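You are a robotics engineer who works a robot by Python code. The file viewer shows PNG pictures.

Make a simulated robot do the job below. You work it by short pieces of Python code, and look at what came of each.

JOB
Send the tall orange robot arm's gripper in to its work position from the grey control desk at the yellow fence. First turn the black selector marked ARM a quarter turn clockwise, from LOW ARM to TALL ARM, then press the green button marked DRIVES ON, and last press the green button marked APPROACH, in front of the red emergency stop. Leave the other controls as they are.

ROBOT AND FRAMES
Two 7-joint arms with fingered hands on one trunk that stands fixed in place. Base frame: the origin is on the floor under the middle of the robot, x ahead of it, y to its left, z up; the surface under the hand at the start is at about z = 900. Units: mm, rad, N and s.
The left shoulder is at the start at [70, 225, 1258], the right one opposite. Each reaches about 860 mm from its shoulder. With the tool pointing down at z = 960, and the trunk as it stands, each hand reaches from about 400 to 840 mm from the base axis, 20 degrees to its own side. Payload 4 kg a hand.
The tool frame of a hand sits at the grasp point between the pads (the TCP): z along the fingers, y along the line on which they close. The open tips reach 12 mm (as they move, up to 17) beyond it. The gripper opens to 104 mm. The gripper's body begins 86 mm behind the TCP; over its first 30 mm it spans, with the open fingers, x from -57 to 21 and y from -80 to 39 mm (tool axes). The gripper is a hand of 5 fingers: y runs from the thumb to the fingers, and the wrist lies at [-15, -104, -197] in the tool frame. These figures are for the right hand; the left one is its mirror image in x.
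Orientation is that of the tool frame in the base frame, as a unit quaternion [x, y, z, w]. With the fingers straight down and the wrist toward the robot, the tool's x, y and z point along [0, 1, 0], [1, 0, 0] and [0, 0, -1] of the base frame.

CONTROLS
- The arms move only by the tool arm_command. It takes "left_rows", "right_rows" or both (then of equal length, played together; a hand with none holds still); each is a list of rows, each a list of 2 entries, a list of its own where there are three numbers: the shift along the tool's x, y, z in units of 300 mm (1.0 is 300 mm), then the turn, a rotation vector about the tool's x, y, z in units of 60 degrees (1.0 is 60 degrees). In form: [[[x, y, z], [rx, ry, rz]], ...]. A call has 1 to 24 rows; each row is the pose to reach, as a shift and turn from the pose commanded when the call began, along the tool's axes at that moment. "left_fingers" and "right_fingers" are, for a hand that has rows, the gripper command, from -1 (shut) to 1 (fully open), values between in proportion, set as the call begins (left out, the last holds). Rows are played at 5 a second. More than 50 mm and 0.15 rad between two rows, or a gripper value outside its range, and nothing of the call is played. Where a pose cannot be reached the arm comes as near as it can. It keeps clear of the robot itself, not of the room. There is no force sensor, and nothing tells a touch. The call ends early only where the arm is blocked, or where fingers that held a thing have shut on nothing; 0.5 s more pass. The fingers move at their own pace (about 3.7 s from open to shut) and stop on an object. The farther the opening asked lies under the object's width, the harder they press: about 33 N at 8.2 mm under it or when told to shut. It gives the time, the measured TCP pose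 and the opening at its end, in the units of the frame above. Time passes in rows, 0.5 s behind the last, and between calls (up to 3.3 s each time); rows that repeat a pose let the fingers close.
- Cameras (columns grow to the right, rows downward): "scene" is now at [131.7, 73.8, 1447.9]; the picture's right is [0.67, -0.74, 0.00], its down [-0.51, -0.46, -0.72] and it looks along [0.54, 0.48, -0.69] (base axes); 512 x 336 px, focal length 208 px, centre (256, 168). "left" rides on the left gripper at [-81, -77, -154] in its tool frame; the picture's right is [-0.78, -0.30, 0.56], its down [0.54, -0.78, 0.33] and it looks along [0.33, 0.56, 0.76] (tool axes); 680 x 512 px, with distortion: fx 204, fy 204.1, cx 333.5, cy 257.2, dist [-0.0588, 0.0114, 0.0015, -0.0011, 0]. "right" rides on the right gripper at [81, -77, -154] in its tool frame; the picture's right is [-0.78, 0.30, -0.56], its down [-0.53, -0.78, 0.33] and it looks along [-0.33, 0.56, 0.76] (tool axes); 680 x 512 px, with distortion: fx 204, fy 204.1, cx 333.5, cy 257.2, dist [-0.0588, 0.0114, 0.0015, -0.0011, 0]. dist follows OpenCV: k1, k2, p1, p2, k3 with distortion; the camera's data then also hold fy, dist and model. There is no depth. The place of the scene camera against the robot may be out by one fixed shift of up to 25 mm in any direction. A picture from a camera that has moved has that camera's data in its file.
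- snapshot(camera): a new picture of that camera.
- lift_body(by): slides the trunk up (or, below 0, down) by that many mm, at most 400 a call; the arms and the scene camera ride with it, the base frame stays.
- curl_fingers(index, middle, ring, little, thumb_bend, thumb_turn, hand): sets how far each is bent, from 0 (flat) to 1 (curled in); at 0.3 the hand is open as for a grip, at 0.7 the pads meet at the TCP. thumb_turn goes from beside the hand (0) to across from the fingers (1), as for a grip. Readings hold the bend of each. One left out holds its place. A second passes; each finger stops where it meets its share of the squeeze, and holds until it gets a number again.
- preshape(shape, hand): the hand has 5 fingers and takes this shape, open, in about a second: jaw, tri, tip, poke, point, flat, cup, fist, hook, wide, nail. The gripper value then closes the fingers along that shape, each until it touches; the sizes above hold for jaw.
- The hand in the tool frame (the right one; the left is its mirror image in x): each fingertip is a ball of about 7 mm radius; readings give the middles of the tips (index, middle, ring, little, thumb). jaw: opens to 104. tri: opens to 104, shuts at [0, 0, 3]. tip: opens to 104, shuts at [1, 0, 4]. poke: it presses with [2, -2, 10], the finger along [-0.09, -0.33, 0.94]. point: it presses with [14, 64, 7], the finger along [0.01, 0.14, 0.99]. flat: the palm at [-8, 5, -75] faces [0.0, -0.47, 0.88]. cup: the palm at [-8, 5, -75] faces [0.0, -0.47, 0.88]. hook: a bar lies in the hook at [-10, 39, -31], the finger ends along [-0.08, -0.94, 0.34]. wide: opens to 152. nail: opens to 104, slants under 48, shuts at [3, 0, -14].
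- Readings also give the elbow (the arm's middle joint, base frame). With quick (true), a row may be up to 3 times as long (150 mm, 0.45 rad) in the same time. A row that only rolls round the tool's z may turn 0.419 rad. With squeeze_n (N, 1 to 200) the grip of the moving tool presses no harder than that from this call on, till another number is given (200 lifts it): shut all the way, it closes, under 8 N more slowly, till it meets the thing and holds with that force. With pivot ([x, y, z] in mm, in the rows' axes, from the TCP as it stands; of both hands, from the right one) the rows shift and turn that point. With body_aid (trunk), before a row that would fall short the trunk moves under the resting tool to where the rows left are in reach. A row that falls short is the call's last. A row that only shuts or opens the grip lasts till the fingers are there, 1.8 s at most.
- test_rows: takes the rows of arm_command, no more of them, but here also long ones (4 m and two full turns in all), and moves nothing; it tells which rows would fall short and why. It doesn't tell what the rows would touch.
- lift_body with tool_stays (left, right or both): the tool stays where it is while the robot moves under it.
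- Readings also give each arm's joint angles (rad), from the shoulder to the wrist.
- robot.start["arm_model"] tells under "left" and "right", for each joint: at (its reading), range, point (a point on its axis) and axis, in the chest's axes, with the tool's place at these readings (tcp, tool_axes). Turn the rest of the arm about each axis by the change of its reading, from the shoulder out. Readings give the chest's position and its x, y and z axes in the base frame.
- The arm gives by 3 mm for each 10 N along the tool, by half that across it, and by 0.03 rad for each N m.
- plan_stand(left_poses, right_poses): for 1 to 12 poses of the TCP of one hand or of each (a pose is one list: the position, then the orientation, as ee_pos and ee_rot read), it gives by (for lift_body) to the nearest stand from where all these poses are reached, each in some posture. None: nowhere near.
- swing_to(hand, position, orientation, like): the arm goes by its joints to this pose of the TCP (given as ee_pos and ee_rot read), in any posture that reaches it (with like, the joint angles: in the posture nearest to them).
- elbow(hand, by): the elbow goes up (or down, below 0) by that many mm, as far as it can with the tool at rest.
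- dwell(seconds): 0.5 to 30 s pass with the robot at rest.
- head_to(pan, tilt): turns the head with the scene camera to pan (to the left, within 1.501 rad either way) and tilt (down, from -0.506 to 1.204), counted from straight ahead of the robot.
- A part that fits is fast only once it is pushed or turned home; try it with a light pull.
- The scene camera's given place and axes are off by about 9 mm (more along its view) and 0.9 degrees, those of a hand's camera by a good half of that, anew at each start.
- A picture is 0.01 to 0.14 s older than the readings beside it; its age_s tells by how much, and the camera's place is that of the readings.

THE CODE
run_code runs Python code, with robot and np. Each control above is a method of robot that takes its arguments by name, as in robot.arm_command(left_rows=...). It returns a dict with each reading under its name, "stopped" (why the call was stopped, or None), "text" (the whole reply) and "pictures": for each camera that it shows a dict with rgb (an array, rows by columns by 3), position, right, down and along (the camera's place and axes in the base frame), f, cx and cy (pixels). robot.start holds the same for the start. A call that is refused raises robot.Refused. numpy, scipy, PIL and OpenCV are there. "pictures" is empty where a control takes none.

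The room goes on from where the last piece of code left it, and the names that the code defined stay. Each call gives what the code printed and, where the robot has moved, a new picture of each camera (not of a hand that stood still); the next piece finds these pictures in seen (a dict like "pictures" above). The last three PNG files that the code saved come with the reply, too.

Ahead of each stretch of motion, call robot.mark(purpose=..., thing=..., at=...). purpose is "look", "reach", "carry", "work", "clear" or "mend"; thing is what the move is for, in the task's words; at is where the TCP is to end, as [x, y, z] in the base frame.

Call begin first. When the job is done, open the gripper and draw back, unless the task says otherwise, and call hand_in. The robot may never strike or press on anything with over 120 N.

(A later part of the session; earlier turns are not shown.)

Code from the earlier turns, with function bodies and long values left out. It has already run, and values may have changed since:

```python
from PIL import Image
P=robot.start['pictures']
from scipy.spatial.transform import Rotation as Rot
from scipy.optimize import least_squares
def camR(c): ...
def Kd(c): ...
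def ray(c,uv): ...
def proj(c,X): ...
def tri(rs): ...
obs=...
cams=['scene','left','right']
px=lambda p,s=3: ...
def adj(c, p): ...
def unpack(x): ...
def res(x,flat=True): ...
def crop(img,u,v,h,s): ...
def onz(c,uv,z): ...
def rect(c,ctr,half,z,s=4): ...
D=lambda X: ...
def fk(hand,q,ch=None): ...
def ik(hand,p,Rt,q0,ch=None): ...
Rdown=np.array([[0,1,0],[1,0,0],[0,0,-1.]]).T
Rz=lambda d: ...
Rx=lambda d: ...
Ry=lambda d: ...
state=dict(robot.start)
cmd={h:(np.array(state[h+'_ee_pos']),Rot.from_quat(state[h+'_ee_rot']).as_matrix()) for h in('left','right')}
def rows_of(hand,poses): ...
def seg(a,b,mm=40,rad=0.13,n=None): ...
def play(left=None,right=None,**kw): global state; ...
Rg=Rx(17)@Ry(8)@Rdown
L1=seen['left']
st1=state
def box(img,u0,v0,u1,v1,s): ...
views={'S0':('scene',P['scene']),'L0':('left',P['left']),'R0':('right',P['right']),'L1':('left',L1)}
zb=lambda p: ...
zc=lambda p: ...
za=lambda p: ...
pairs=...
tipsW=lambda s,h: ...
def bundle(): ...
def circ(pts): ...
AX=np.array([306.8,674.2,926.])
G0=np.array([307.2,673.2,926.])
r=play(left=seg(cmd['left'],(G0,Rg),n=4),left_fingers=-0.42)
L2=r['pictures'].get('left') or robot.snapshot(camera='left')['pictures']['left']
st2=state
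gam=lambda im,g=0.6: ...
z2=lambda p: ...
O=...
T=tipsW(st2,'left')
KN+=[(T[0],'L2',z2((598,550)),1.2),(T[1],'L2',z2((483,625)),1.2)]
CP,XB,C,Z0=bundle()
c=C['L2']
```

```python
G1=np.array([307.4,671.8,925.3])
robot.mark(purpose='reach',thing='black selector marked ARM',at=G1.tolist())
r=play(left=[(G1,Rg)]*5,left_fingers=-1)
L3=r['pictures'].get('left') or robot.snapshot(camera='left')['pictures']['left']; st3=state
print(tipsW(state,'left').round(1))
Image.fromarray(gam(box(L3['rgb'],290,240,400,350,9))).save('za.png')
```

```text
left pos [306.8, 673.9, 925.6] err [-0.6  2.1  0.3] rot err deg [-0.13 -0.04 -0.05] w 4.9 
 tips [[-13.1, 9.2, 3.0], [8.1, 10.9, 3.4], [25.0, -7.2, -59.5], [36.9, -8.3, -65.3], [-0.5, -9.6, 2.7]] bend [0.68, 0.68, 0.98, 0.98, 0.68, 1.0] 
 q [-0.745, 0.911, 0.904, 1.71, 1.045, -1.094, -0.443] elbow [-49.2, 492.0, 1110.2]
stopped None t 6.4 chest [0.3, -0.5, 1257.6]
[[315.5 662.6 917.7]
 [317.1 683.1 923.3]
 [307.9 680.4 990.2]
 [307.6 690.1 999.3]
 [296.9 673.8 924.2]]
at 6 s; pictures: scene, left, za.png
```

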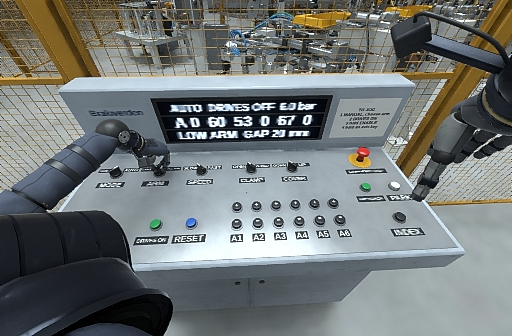

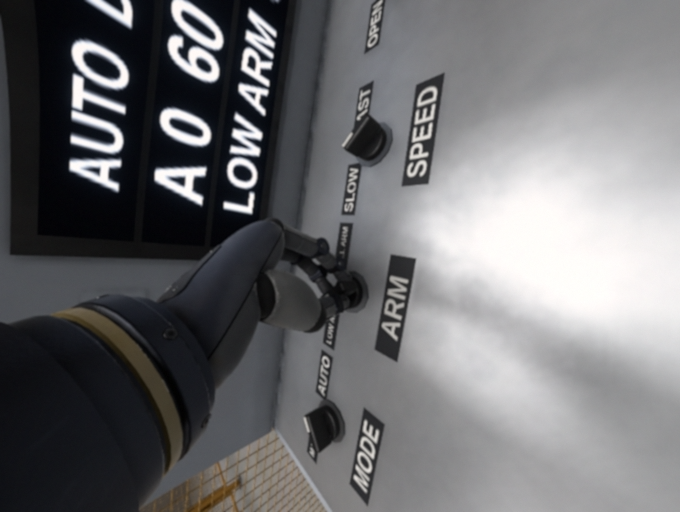

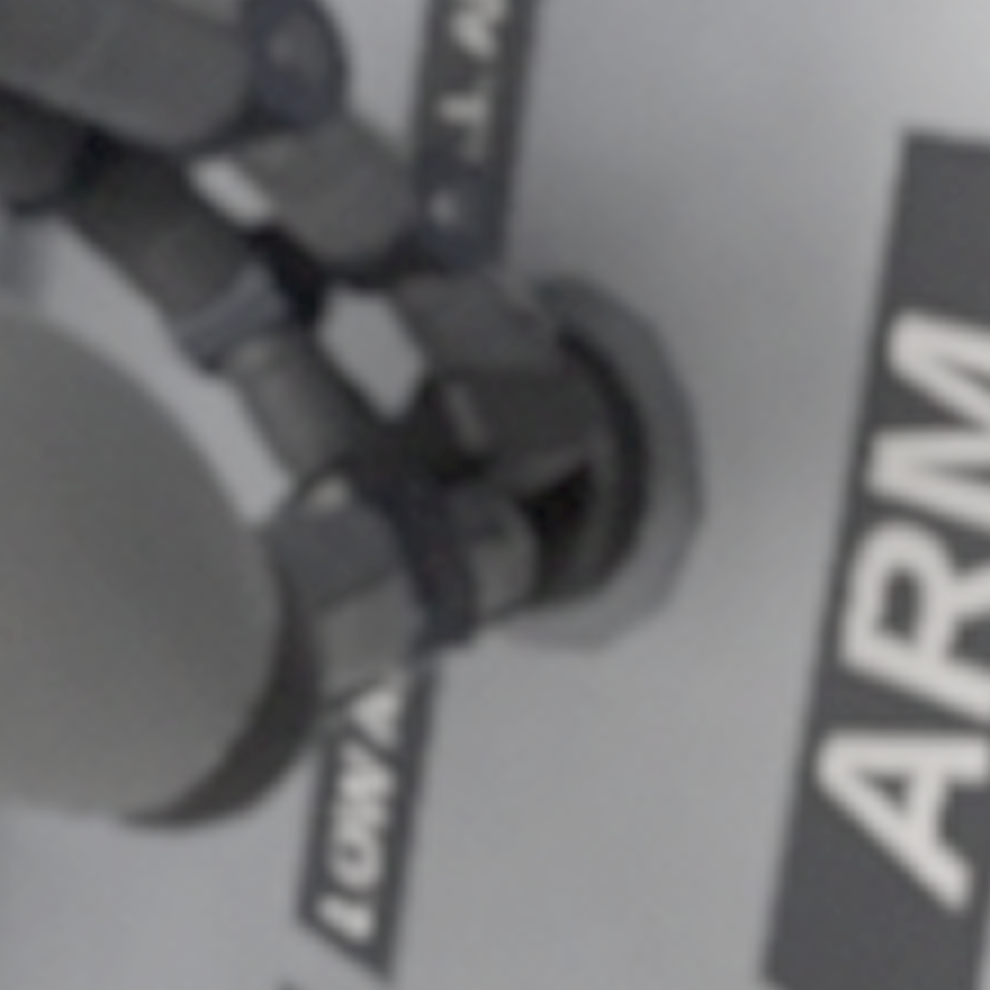

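```python
robot.mark(purpose='work',thing='black selector marked ARM',at=G1.tolist())
r=play(left=[(G1,Rz(-90*k/12)@Rg) for k in range(1,13)])
L4=r['pictures'].get('left') or robot.snapshot(camera='left')['pictures']['left']; st4=state
print(tipsW(state,'left').round(1))
Image.fromarray(gam(box(L4['rgb'],290,240,400,350,9))).save('za.png')
```

```text
left pos [305.0, 675.0, 925.3] err [-2.4  3.2  0. ] rot err deg [ 0.26  0.08 -0.22] w 3.9 
 tips [[-10.0, 9.6, 2.8], [7.8, 8.2, 2.7], [25.7, -3.3, -66.0], [37.0, -4.6, -71.0], [-0.5, -9.6, 2.7]] bend [0.68, 0.69, 1.0, 1.0, 0.68, 1.0] 
 q [-0.572, 1.241, 0.635, 1.068, 1.874, -1.59, -2.354] elbow [29.6, 541.0, 1168.1]
stopped None t 9.5 chest [-0.2, -0.4, 1257.7]
[[ 296.6  665.9  918.4]
 [ 313.5  667.2  923.9]
 [ 310.4  668.7  995.7]
 [ 319.7  669.3 1003.9]
 [ 304.9  684.9  923.9]]
at 9 s; pictures: scene, left, za.png
```

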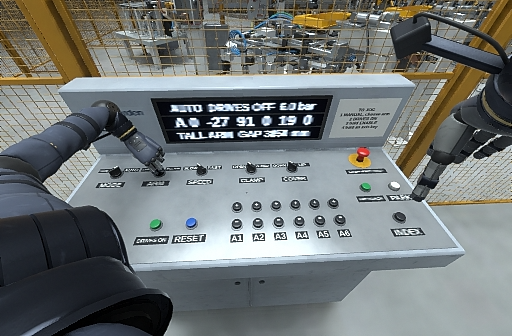

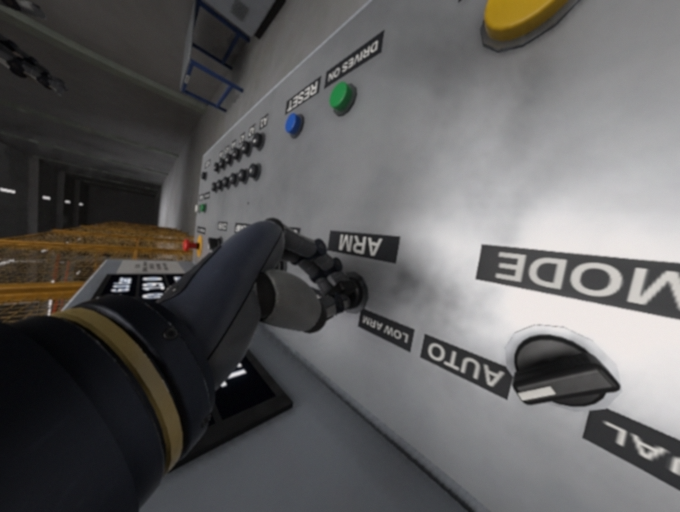

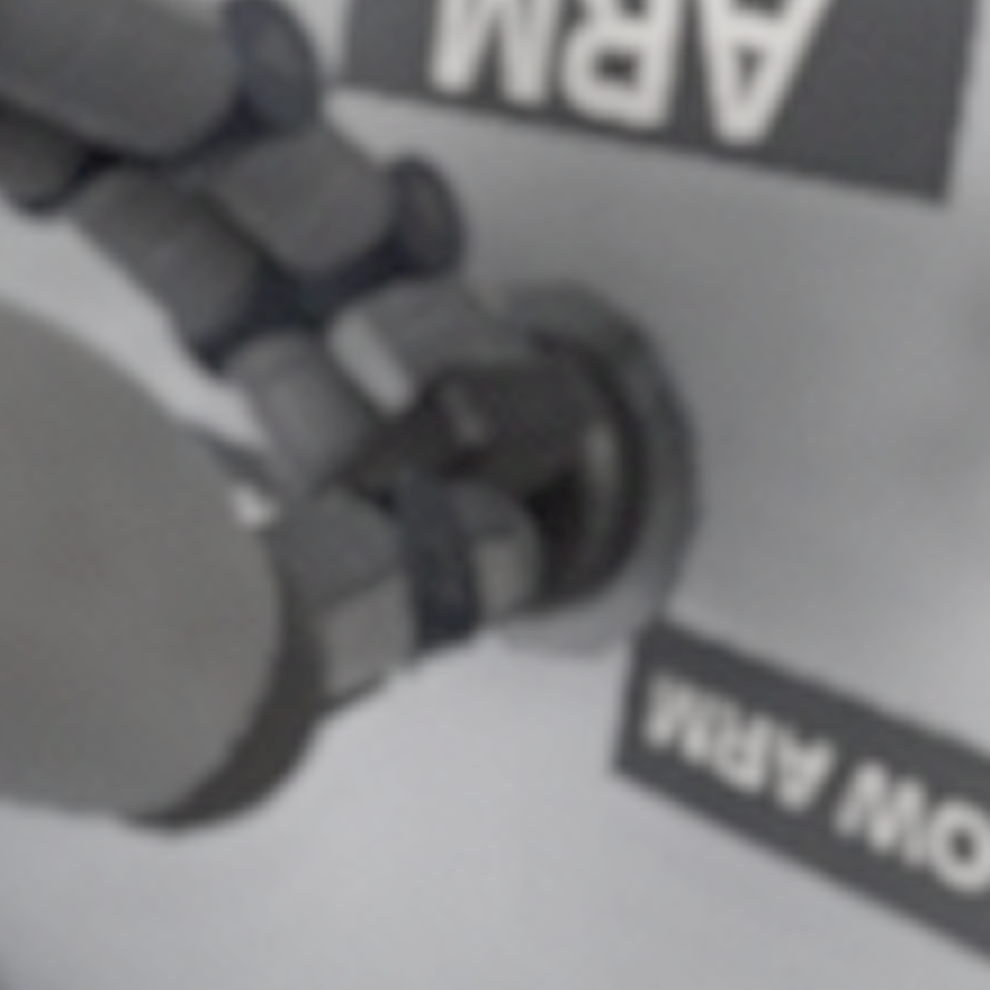

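```python
Image.fromarray(box(L4['rgb'],270,20,430,280,6)).save('zb.png')
c=adj(L4,CP['left'])
print((proj(c,[XB['DRV'],XB['RESET'],XB['lDRV']]+[XB[f'lA_{i}'] for i in range(1,5)])-[270,20])*6)
print(proj(c,[XB['APP']]))
for yaw in (-75,-60,-45,-20):
    Rp=Rz(yaw)@Ry(-10)@Rdown; q=np.array(state['left_joint angles'])
    for p,R in seg(cmd['left'],(XB['DRV']+[0,0,10],Rp)): q,e=ik('left',p,R,q)
    print(yaw,q.round(2),round(e,1),fk('left',q)[2][[3,5]].round(0).tolist(),(Rp@[.09,-.33,.94]).round(2))
for yaw in (0,20,35):
    Rp=Rz(yaw)@Ry(-10)@Rdown; q=np.array(state['right_joint angles'])
    for p,R in seg(cmd['right'],(XB['APP']+[0,0,10],Rp)): q,e=ik('right',p,R,q)
    print(yaw,q.round(2),round(e,1),fk('right',q)[2][[3,5]].round(0).tolist())
    print(robot.test_rows(right_rows=rows_of('right',[(XB['APP']+[0,0,70],Rp),(XB['APP'],Rp)]))['text'])
```

```text
[[ 422.81227717  458.71804462]
 [ 132.85139004  621.52327136]
 [ 482.21027742  257.19362249]
 [ 343.52388984 1379.40981347]
 [ 359.69999891 1263.57516734]
 [ 781.47951498 1298.47153538]
 [ 755.88372679 1459.77577892]]
[[202.62200427 207.71891501]]
-75 [-0.93  0.79  0.95  1.75  1.93 -1.68 -1.73] 0.0 [[-99.0, 471.0, 1117.0], [170.0, 624.0, 1095.0]] [ 0.05  0.18 -0.98]
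-60 [-0.95  0.68  1.02  1.81  1.91 -1.56 -1.57] 0.0 [[-125.0, 445.0, 1106.0], [136.0, 613.0, 1095.0]] [-0.    0.19 -0.98]
-45 [-0.97  0.56  1.07  1.9   1.86 -1.43 -1.4 ] 0.0 [[-148.0, 414.0, 1097.0], [105.0, 595.0, 1095.0]] [-0.05  0.18 -0.98]
-20 [-0.99  0.36  1.11  2.07  1.69 -1.19 -1.07] 0.0 [[-178.0, 358.0, 1084.0], [68.0, 548.0, 1095.0]] [-0.12  0.14 -0.98]
0 [ 1.32 -0.33 -1.8   0.38 -2.29  0.79 -1.99] 0.2 [[365.0, -99.0, 1178.0], [600.0, 86.0, 1096.0]]
right hand would fall short: row 2 (row 2: the arm would meet the robot's body; short by 3.0 mm and 0.0 rad; the last pose is in reach with the trunk moved by -50.0 mm; with body_aid the robot looks for a place from which the rows are in reach)
right fingertips at the last pose, as now bent (base frame): [[795.0, 107.0, 915.0], [796.0, 90.0, 914.0], [795.0, 73.0, 918.0], [790.0, 58.0, 936.0], [679.0, 101.0, 895.0]]
20 [ 1.33 -0.17 -1.73  0.56 -2.14  0.6  -2.4 ] 0.1 [[382.0, -149.0, 1177.0], [614.0, 40.0, 1096.0]]
every row is in reach
right fingertips at the last pose, as now bent (base frame): [[789.0, 126.0, 915.0], [796.0, 110.0, 914.0], [801.0, 94.0, 918.0], [801.0, 78.0, 936.0], [683.0, 81.0, 895.0]]
35 [ 1.35 -0.14 -1.78  0.51 -1.63  0.47 -3.  ] 2.9 [[385.0, -159.0, 1181.0], [631.0, 10.0, 1096.0]]
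right hand would fall short: row 2 (row 2: joint 7 at its end (1 is at the shoulder); short by 15.0 mm and 0.0 rad; another posture of the arm reaches the last pose; with body_aid the robot looks for a place from which the rows are in reach)
right fingertips at the last pose, as now bent (base frame): [[781.0, 139.0, 915.0], [792.0, 125.0, 914.0], [801.0, 111.0, 918.0], [805.0, 96.0, 936.0], [690.0, 67.0, 895.0]]
at 9 s; pictures: scene, zb.png
```

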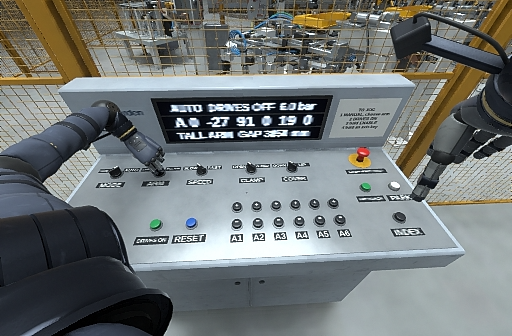

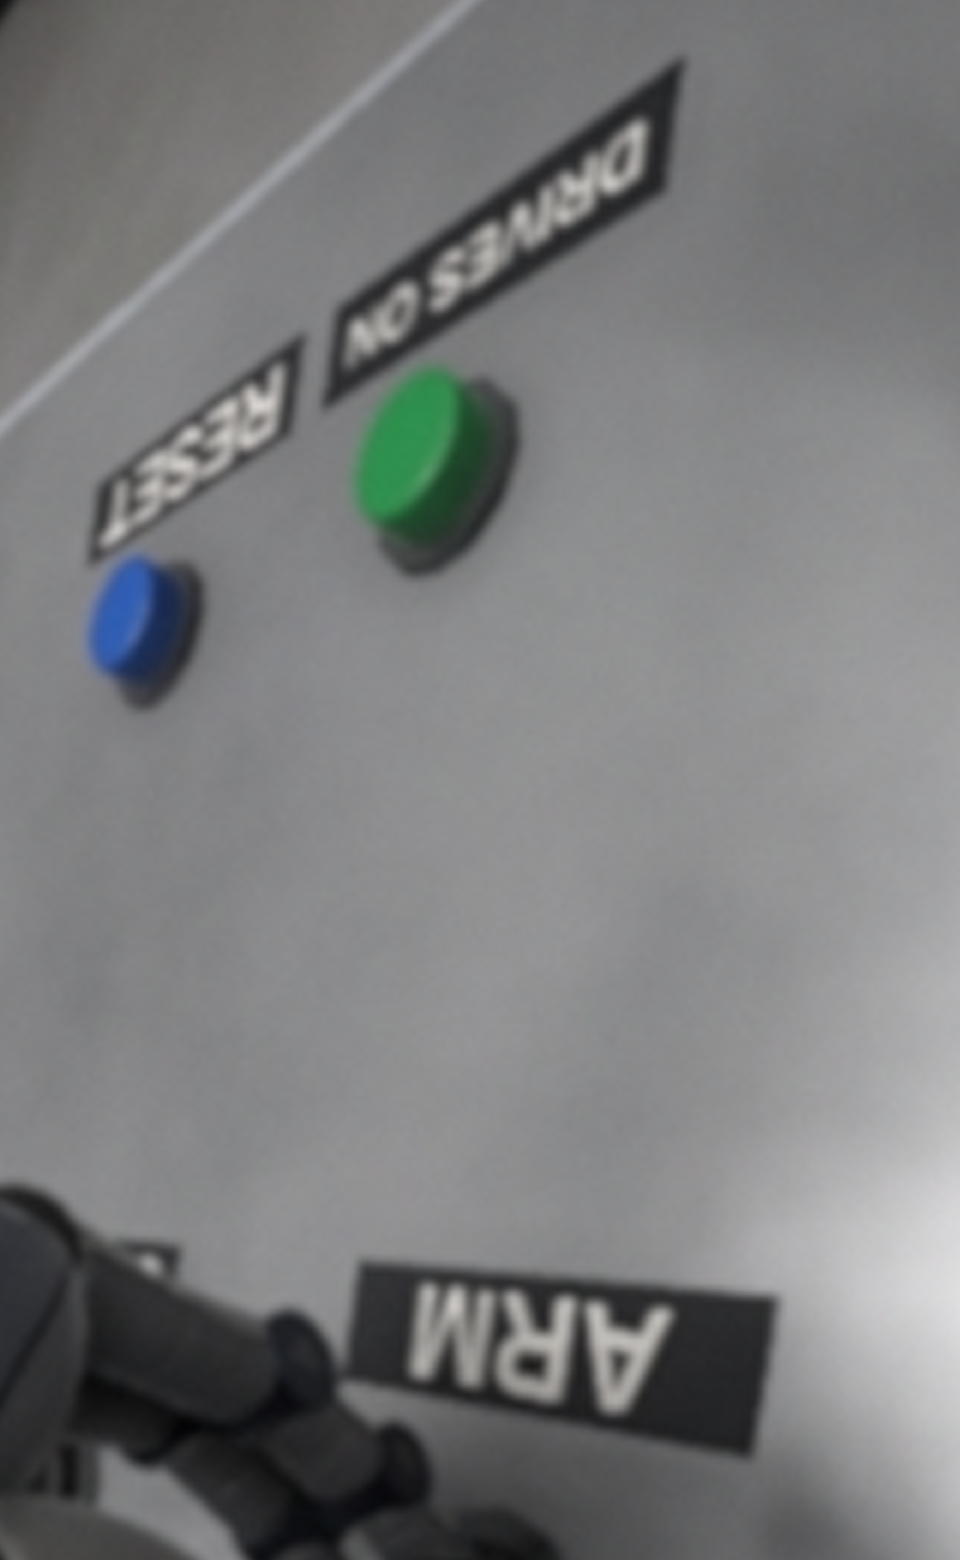

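```python
z4=lambda p:np.array([270+p[0]/6,20+p[1]/6])
views['L4']=('left',L4)
for n,p in {'DRV':(405,445),'RESET':(122,615),'lA_1':(341,1378),'lA_2':(359,1259),'lA_3':(779,1296),'lA_4':(753,1459)}.items(): O.append((n,'L4',z4(p),.4))
CP,XB,C,Z0=bundle()
for n in('DRV','RESET','APP'): print(n,XB[n].round(1))
Rp=Rz(-45)@Ry(-10)@Rdown; TIP=np.array([-2,-2,10.])
pD=XB['DRV']-Rp@TIP
p0,R0=cmd['left']
up=(p0+[-8,-4,50],R0)
robot.mark(purpose='clear',thing='black selector marked ARM',at=up[0].tolist())
r=play(left=[(p0,R0)]*3+[(p0+[0,0,8],R0),(p0+[-2,0,25],R0),up],left_fingers=-0.45)
L5=r['pictures'].get('left') or robot.snapshot(camera='left')['pictures']['left']
Image.fromarray(gam(rect(adj(L5,CP['left']),AX,60,Z0+30,6))).save('za.png')
```

```text
cost 46.82342394994177 z [901.69213732 912.1882792 ] sd 1.1467117872973651
[[17.1  10.3  12.6   0.18  0.13 -0.28]
 [-1.    0.8  -5.9   0.18  0.04  0.67]
 [ 0.7  -0.7   4.4  -0.04  0.2  -0.12]]
DRV [191.5 486.3 912.9]
RESET [262.4 416.3 912.4]
APP [736.7 101.4 909.8]
left pos [297.7, 670.1, 977.7] err [-1.7  2.3  2.4] rot err deg [0.34 0.18 0.03] w 30.6 
 tips [[-8.6, 21.2, 2.8], [8.1, 20.5, 4.1], [25.1, -6.2, -55.3], [35.9, -8.0, -62.0], [0.5, -21.7, 2.4]] bend [0.6, 0.59, 0.95, 0.96, 0.58, 1.0] 
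 q [-0.654, 1.211, 0.881, 1.173, 1.806, -1.717, -2.248] elbow [17.7, 535.3, 1166.4]
stopped None t 12.0 chest [0.2, 0.3, 1256.5]
at 12 s; pictures: scene, left, za.png
```

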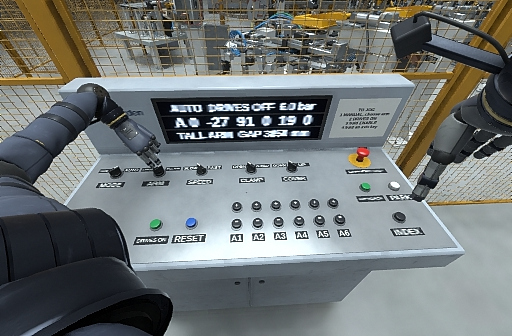

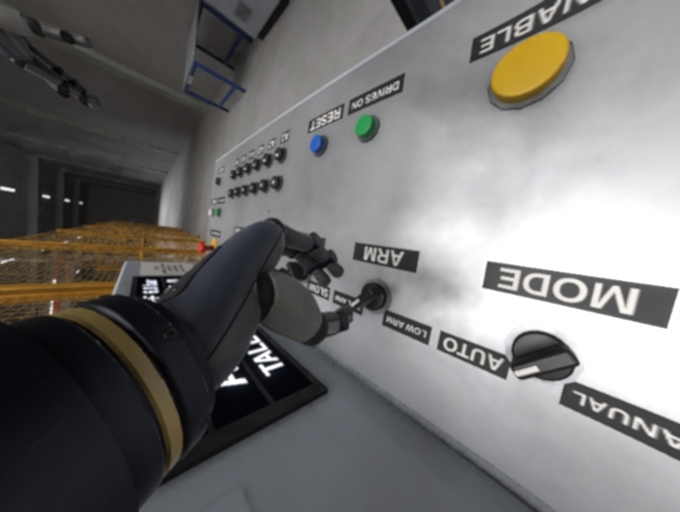

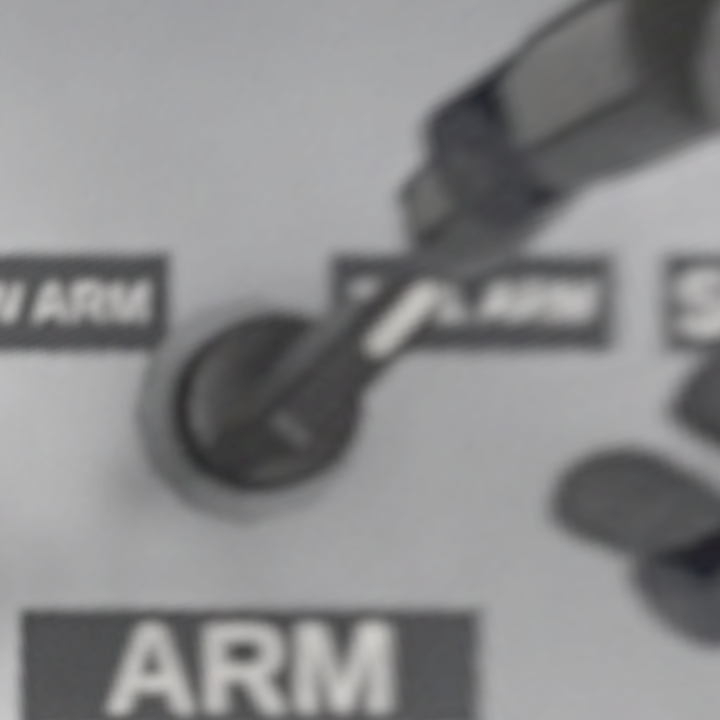

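```python
cmd['left']=(cmd['left'][0]+[-1.2,2.0,0.6],cmd['left'][1])
robot.mark(purpose='reach',thing='green button marked DRIVES ON',at=pD.tolist())
r=robot.preshape(shape='poke',hand='left'); print(r['left_fingertips'],r['left_bend'],r['left_ee_pos'])
def bez(a,ctrl,b,n,rfrac=1.0):
    pts=np.array([a[0]]+list(ctrl)+[b[0]],float); t=np.linspace(0,1,400)
    from scipy.special import comb
    m=len(pts)-1; B=sum(comb(m,i)*(t**i*(1-t)**(m-i))[:,None]*pts[i] for i in range(m+1))
    s=np.r_[0,np.cumsum(np.linalg.norm(np.diff(B,axis=0),axis=1))]
    rv=Rot.from_matrix(a[1].T@b[1]).as_rotvec(); out=[]
    for k in range(1,n+1):
        out.append((np.array([np.interp(s[-1]*k/n,s,B[:,j]) for j in range(3)]),a[1]@Rot.from_rotvec(rv*min(1,k/n/rfrac)).as_matrix()))
    return out
r=play(left=bez(cmd['left'],[pD+[10,15,70]],(pD+[0,0,22],Rp),9))
L6=r['pictures'].get('left') or robot.snapshot(camera='left')['pictures']['left']; st6=state
print(tipsW(state,'left').round(1))
Image.fromarray(gam(box(L6['rgb'],290,240,400,350,9))).save('za.png')
print((proj(adj(L6,CP['left']),[XB['DRV'],tipsW(state,'left')[0]])-[290,240])*9)
```

```text
[[-1.3, 6.4, 5.0], [9.1, -3.1, -42.2], [24.7, -7.4, -50.5], [37.4, -7.8, -57.1], [-9.3, 0.2, -38.7]] [0.67, 0.9, 0.92, 0.93, 1.0, 0.95] [298.0, 671.4, 975.0]
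left pos [194.3, 486.9, 947.0] err [ 1.3 -0.6  1.9] rot err deg [ 0.3   0.04 -0.04] w 0.0 
 tips [[-2.3, 1.8, 2.9], [8.0, -3.0, -47.8], [24.6, -7.1, -55.3], [37.3, -8.7, -61.0], [-5.6, -3.2, -41.1]] bend [0.71, 0.93, 0.95, 0.96, 1.0, 1.0] 
 q [-0.866, 0.525, 1.157, 1.946, 1.803, -1.574, -1.302] elbow [-136.1, 404.6, 1072.4]
stopped None t 15.9 chest [0.4, 0.4, 1256.8]
[[ 194.3  483.7  944.4]
 [ 192.   500.3  993.6]
 [ 200.   515.7 1000.4]
 [ 207.2  526.5 1005.8]
 [ 183.1  490.   986.9]]
[[600.0067373  575.57956862]
 [432.4965925  457.39018255]]
at 16 s; pictures: scene, left, za.png
```

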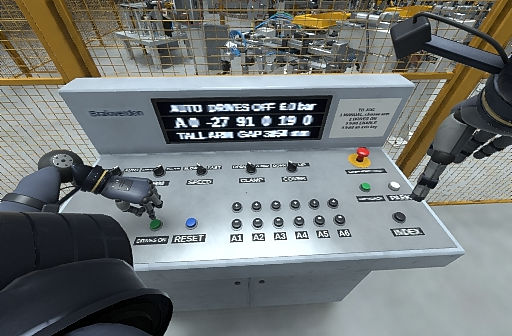

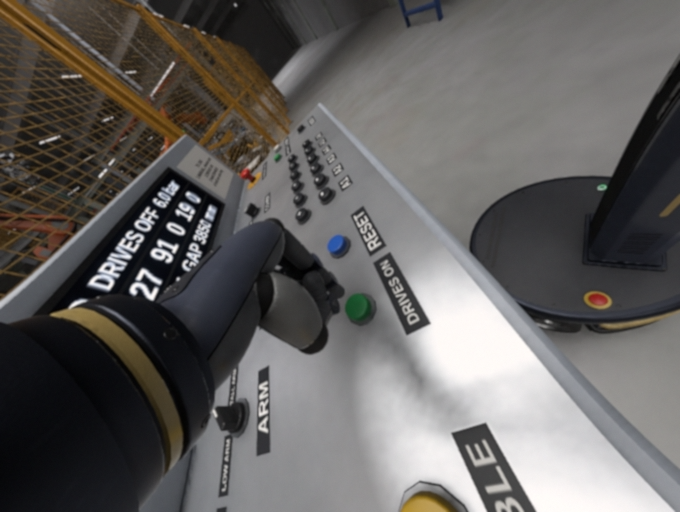

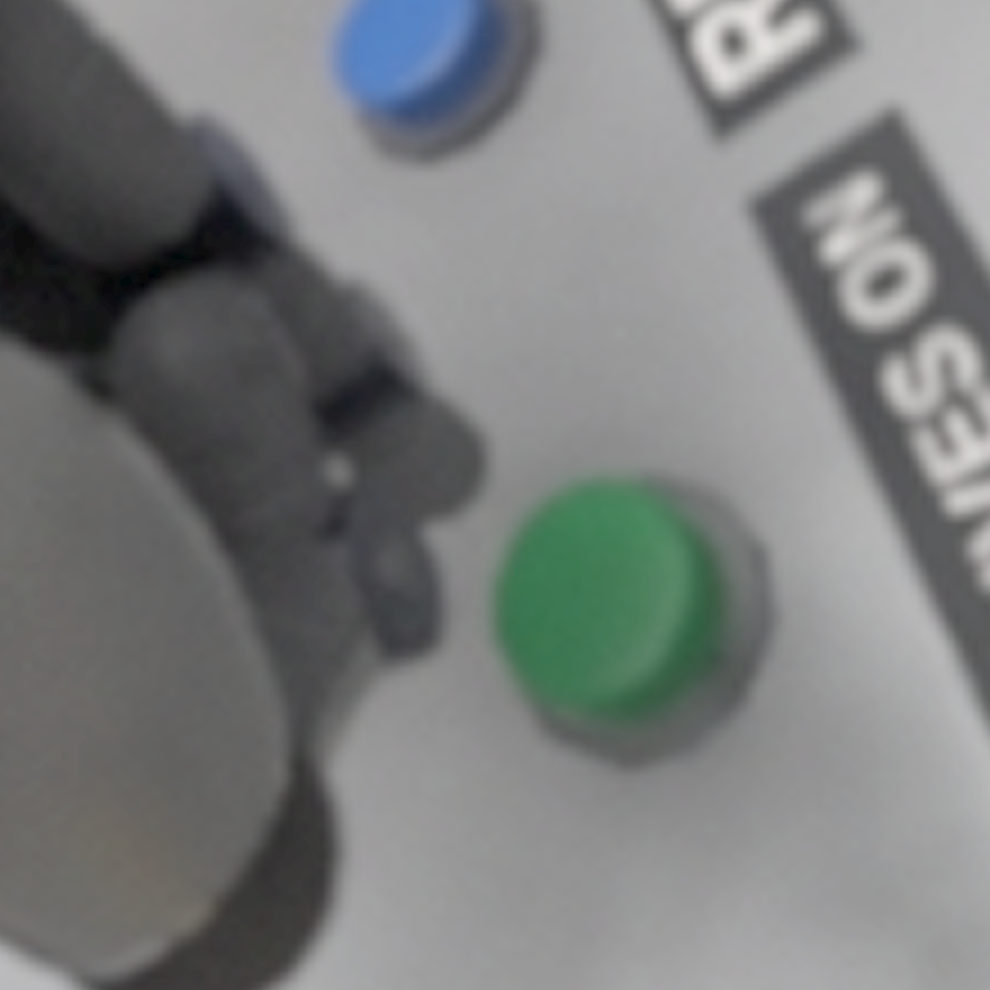

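```python
z6=lambda p:np.array([290+p[0]/9,240+p[1]/9])
B=onz(adj(L6,CP['left']),z6((595,590)),912.9); print(B)
B=(B+XB['DRV'])/2
d=B+[0,0,7]-tipsW(state,'left')[0]; print(d)
p0,R0=cmd['left']; touch=p0+d
robot.mark(purpose='work',thing='green button marked DRIVES ON',at=(touch-[0,0,7]).tolist())
r=play(left=[(touch+[0,0,h],R0) for h in (12,3,-2,-7)])
print(tipsW(state,'left')[0].round(1))
L7=r['pictures'].get('left') or robot.snapshot(camera='left')['pictures']['left']
Image.fromarray(gam(box(L7['rgb'],290,240,400,350,9))).save('za.png')
```

```text
[191.33804131 488.05014527 912.9       ]
[ -2.8809022    3.48616106 -24.55727699]
left pos [192.1, 490.2, 920.1] err [ 1.9 -0.8  6.6] rot err deg [ 0.37 -0.43 -0.11] w 0.0 
 tips [[-2.3, -0.2, 3.5], [8.0, -3.0, -47.8], [24.6, -7.1, -55.3], [37.3, -8.7, -61.0], [-5.6, -3.2, -41.1]] bend [0.71, 0.93, 0.95, 0.96, 1.0, 1.0] 
 q [-0.843, 0.504, 1.103, 1.887, 1.768, -1.553, -1.381] elbow [-132.6, 398.6, 1065.0]
stopped None t 16.9 chest [-1.2, -0.0, 1257.9]
[190.8 488.3 916.6]
at 17 s; pictures: scene, left, za.png
```

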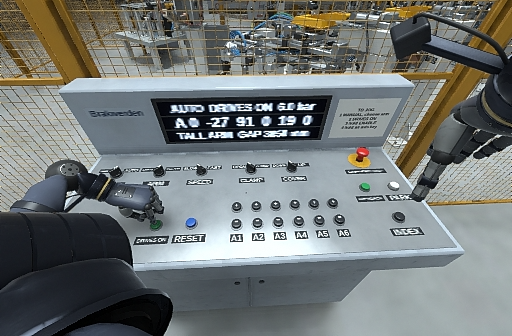

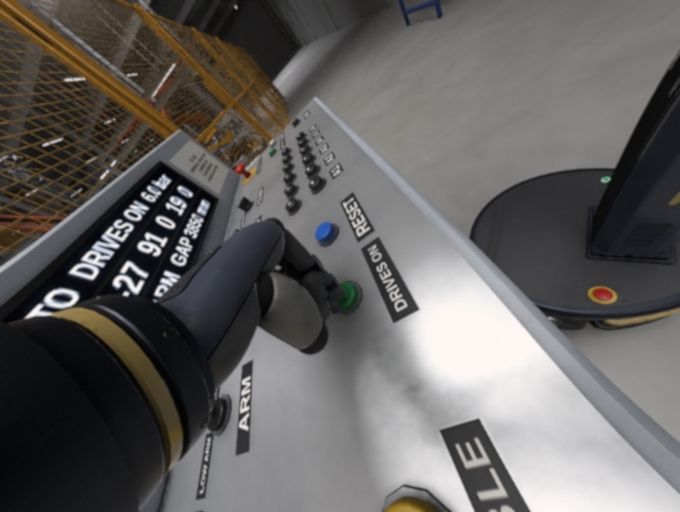

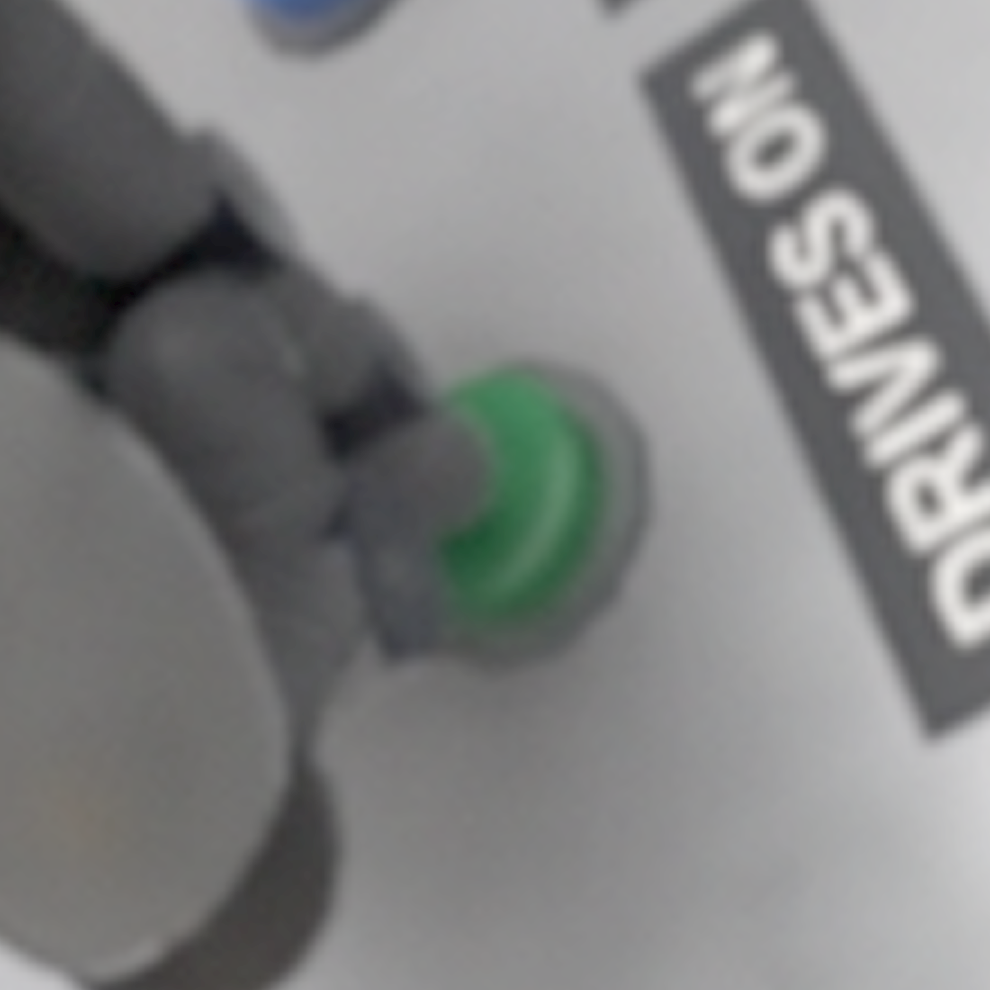

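```python
APP=XB['APP'].copy(); APP=np.mean([onz(C[v],px(p),912.) for v,p in zip(('S0','L0','R0'),obs['APP'])],0); print(APP)
for yaw in (-45,-35,-25):
    Ra=Rz(yaw)@Ry(-10)@Rdown; pA=APP-Ra@TIP
    p0,R0=cmd['left']; a=(p0+[0,0,28],R0)
    path=[a]+bez(a,[p0+[10,-5,110],pA+[-20,10,110]],(pA+[0,0,25],Ra),17)
    print(yaw,max(np.linalg.norm(path[i+1][0]-path[i][0]) for i in range(len(path)-1)))
    print(robot.test_rows(left_rows=rows_of('left',path+[(pA-[0,0,8],Ra)]))['text'])
    q=np.array(state['left_joint angles'])
    for k,(p,R) in enumerate(path):
        q,e=ik('left',p,R,q)
        if k%4==1: print(p.round(0),q.round(2),round(e,1),fk('left',q)[2][[3,5]].round(0).tolist(),(p+R@[-81,-77,-154]).round(0))
```

```text
[734.64301284 101.72417451 912.        ]
-45 41.161073845548074
every row is in reach
left fingertips at the last pose, as now bent (base frame): [[735.0, 100.0, 910.0], [734.0, 115.0, 959.0], [742.0, 131.0, 966.0], [748.0, 141.0, 971.0], [725.0, 104.0, 953.0]]
[214. 474. 968.] [-0.85  0.57  1.16  2.    1.82 -1.56 -1.2 ] 0.0 [[-126.0, 418.0, 1075.0], [128.0, 582.0, 1144.0]] [  84.  490. 1106.]
[ 345.  381. 1000.] [-0.62  0.86  0.8   2.17  1.65 -1.28 -0.73] 0.0 [[-38.0, 485.0, 1084.0], [259.0, 488.0, 1176.0]] [ 215.  396. 1138.]
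[ 479.  285. 1007.] [ 0.16  1.   -0.05  2.03  1.38 -1.15 -0.35] 0.0 [[119.0, 502.0, 1084.0], [392.0, 393.0, 1183.0]] [ 349.  300. 1145.]
[613. 189. 999.] [ 0.69  0.6  -0.44  1.63  1.09 -1.23 -0.34] 0.0 [[260.0, 404.0, 1055.0], [526.0, 297.0, 1175.0]] [ 483.  205. 1137.]
[736. 103. 947.] [ 0.98  0.22 -0.57  0.89  1.02 -1.02 -0.6 ] 0.0 [[350.0, 285.0, 1092.0], [650.0, 211.0, 1123.0]] [ 606.  118. 1085.]
-35 41.14134978014789
every row is in reach
left fingertips at the last pose, as now bent (base frame): [[735.0, 100.0, 910.0], [731.0, 115.0, 959.0], [737.0, 132.0, 966.0], [741.0, 143.0, 971.0], [724.0, 103.0, 953.0]]
[214. 474. 968.] [-0.85  0.56  1.16  2.01  1.81 -1.55 -1.19] 0.0 [[-127.0, 416.0, 1074.0], [127.0, 581.0, 1144.0]] [  84.  488. 1106.]
[ 345.  381. 1000.] [-0.63  0.84  0.8   2.2   1.61 -1.26 -0.68] 0.0 [[-42.0, 480.0, 1080.0], [253.0, 484.0, 1176.0]] [ 215.  389. 1138.]
[ 479.  285. 1007.] [ 0.13  0.98 -0.02  2.08  1.28 -1.14 -0.23] 0.0 [[114.0, 499.0, 1079.0], [383.0, 384.0, 1183.0]] [ 348.  288. 1145.]
[612. 190. 999.] [ 0.65  0.59 -0.42  1.69  0.95 -1.23 -0.17] 0.0 [[254.0, 401.0, 1047.0], [512.0, 285.0, 1175.0]] [ 482.  187. 1137.]
[736. 103. 947.] [ 0.93  0.22 -0.57  1.02  0.82 -0.99 -0.32] 0.0 [[339.0, 287.0, 1076.0], [632.0, 194.0, 1123.0]] [ 605.   96. 1085.]
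-25 41.12124784263201
every row is in reach
left fingertips at the last pose, as now bent (base frame): [[735.0, 100.0, 910.0], [729.0, 114.0, 959.0], [731.0, 131.0, 966.0], [734.0, 144.0, 971.0], [724.0, 101.0, 953.0]]
[214. 474. 968.] [-0.85  0.56  1.16  2.01  1.81 -1.55 -1.19] 0.0 [[-128.0, 415.0, 1074.0], [126.0, 580.0, 1144.0]] [  84.  487. 1106.]
[ 345.  381. 1000.] [-0.63  0.82  0.81  2.22  1.57 -1.25 -0.62] 0.0 [[-46.0, 475.0, 1076.0], [248.0, 479.0, 1176.0]] [ 214.  383. 1138.]
[ 479.  285. 1007.] [ 0.11  0.95  0.    2.12  1.17 -1.16 -0.12] 0.0 [[110.0, 494.0, 1070.0], [374.0, 375.0, 1183.0]] [ 348.  276. 1145.]
[612. 190. 999.] [ 0.62  0.56 -0.41  1.75  0.81 -1.25 -0.01] 0.0 [[250.0, 393.0, 1038.0], [500.0, 271.0, 1175.0]] [ 483.  170. 1137.]
[736. 103. 947.] [ 0.88  0.21 -0.56  1.1   0.6  -1.   -0.05] 0.0 [[332.0, 282.0, 1064.0], [618.0, 175.0, 1123.0]] [ 609.   73. 1085.]
at 17 s; pictures: scene
```

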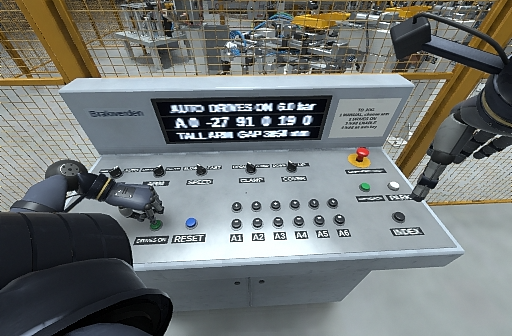

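```python
p0,R0=cmd['left']; Ra=R0; pA=APP+(touch-B)
a=(p0+[0,0,28],R0)
path=[a]+bez(a,[p0+[10,-5,110],pA+[-10,5,110]],(pA+[0,0,25],Ra),17)
robot.mark(purpose='reach',thing='green button marked APPROACH',at=pA.tolist())
r=play(left=path)
L8=r['pictures'].get('left') or robot.snapshot(camera='left')['pictures']['left']; st8=state
R8=robot.snapshot(camera='right')['pictures']['right']
print(tipsW(state,'left').round(1))
Image.fromarray(np.hstack([gam(box(L8['rgb'],290,240,400,350,9)),box(R8['rgb'],220,150,330,260,9)])).save('za.png')
print((proj(adj(L8,CP['left']),[APP,tipsW(state,'left')[0]])-[290,240])*9)
print((proj(adj(R8,CP['right']),[APP,tipsW(state,'left')[0]])-[220,150])*9)
```

```text
left pos [732.9, 105.8, 940.5] err [-0.5  0.2 -4.1] rot err deg [ 0.41  0.08 -0.14] w 0.0 
 tips [[-2.3, -0.2, 3.5], [8.0, -3.0, -47.8], [24.6, -7.1, -55.3], [37.3, -8.7, -61.0], [-5.6, -3.2, -41.1]] bend [0.71, 0.93, 0.95, 0.96, 1.0, 1.0] 
 q [0.991, 0.253, -0.653, 0.901, 1.082, -0.981, -0.579] elbow [349.6, 294.9, 1095.3]
stopped None t 21.1 chest [0.5, 0.5, 1256.7]
[[731.6 103.9 937. ]
 [730.7 119.1 987.2]
 [738.7 134.5 993.9]
 [745.9 145.3 999.3]
 [721.7 108.9 980.5]]
[[551.85740219 524.48682979]
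 [437.37967542 476.15654227]]
[[477.21543394 605.50197091]
 [495.10640181 565.37039357]]
at 21 s; pictures: scene, left, za.png
```

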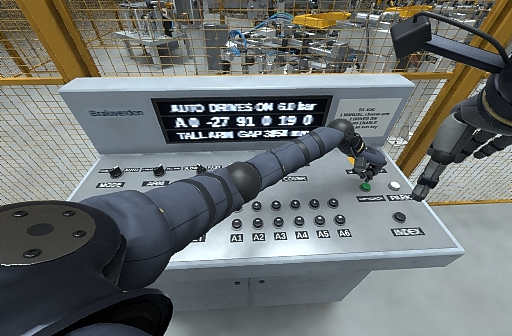

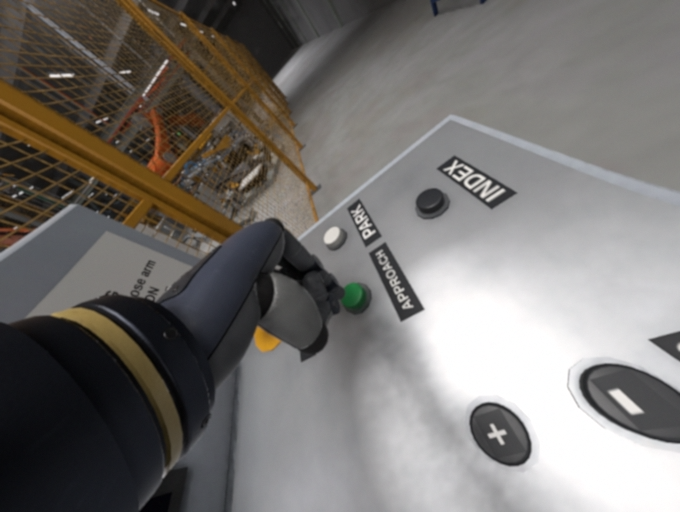

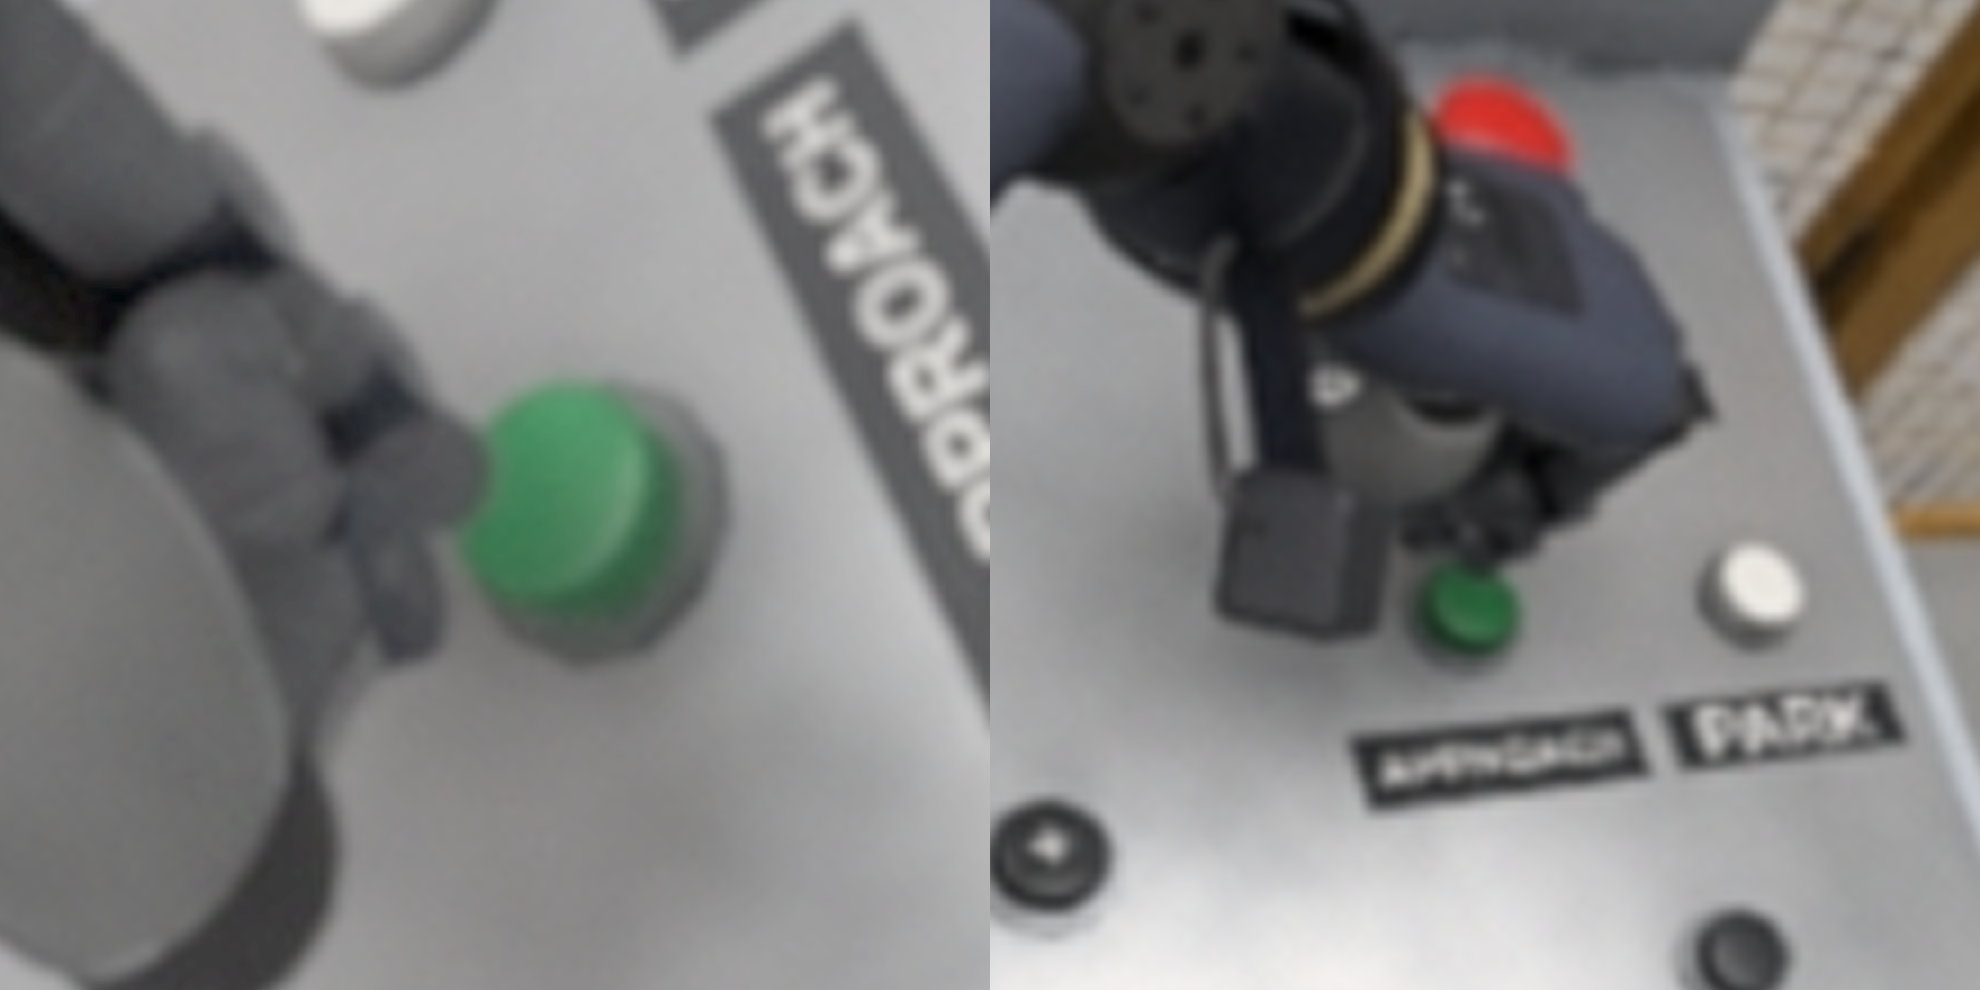

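```python
B2=onz(adj(L8,CP['left']),z6((550,490)),912.5); print(B2)
d=B2+[0,0,7]-tipsW(state,'left')[0]; print(d)
assert np.linalg.norm(d[:2])<12
p0,R0=cmd['left']; touch2=p0+d
robot.mark(purpose='work',thing='green button marked APPROACH',at=(np.array(state['left_ee_pos'])+d-[0,0,7]).tolist())
r=play(left=[(touch2+[0,0,h],R0) for h in (9,3,-2,-7)])
print(tipsW(state,'left')[0].round(1))
L9=r['pictures'].get('left') or robot.snapshot(camera='left')['pictures']['left']
R9=robot.snapshot(camera='right')['pictures']['right']
Image.fromarray(gam(box(L9['rgb'],290,240,400,350,9))).save('za.png')
Image.fromarray(R9['rgb']).save('zb.png')
```

```text
[736.42322658  97.99884135 912.5       ]
[  4.86833414  -5.91252496 -17.50661361]
left pos [737.6, 99.6, 919.6] err [-0.7 -0.1 -0.5] rot err deg [ 0.24 -0.12 -0.14] w 0.0 
 tips [[-2.5, -0.6, 2.7], [8.0, -3.0, -47.8], [24.6, -7.1, -55.3], [37.3, -8.7, -61.0], [-5.6, -3.2, -41.1]] bend [0.71, 0.93, 0.95, 0.96, 1.0, 1.0] 
 q [0.99, 0.215, -0.651, 0.817, 1.089, -0.93, -0.635] elbow [348.9, 283.3, 1089.7]
stopped None t 22.3 chest [0.8, -0.0, 1256.7]
[735.7  97.9 916.8]
at 24 s; pictures: scene, left, za.png, zb.png
```

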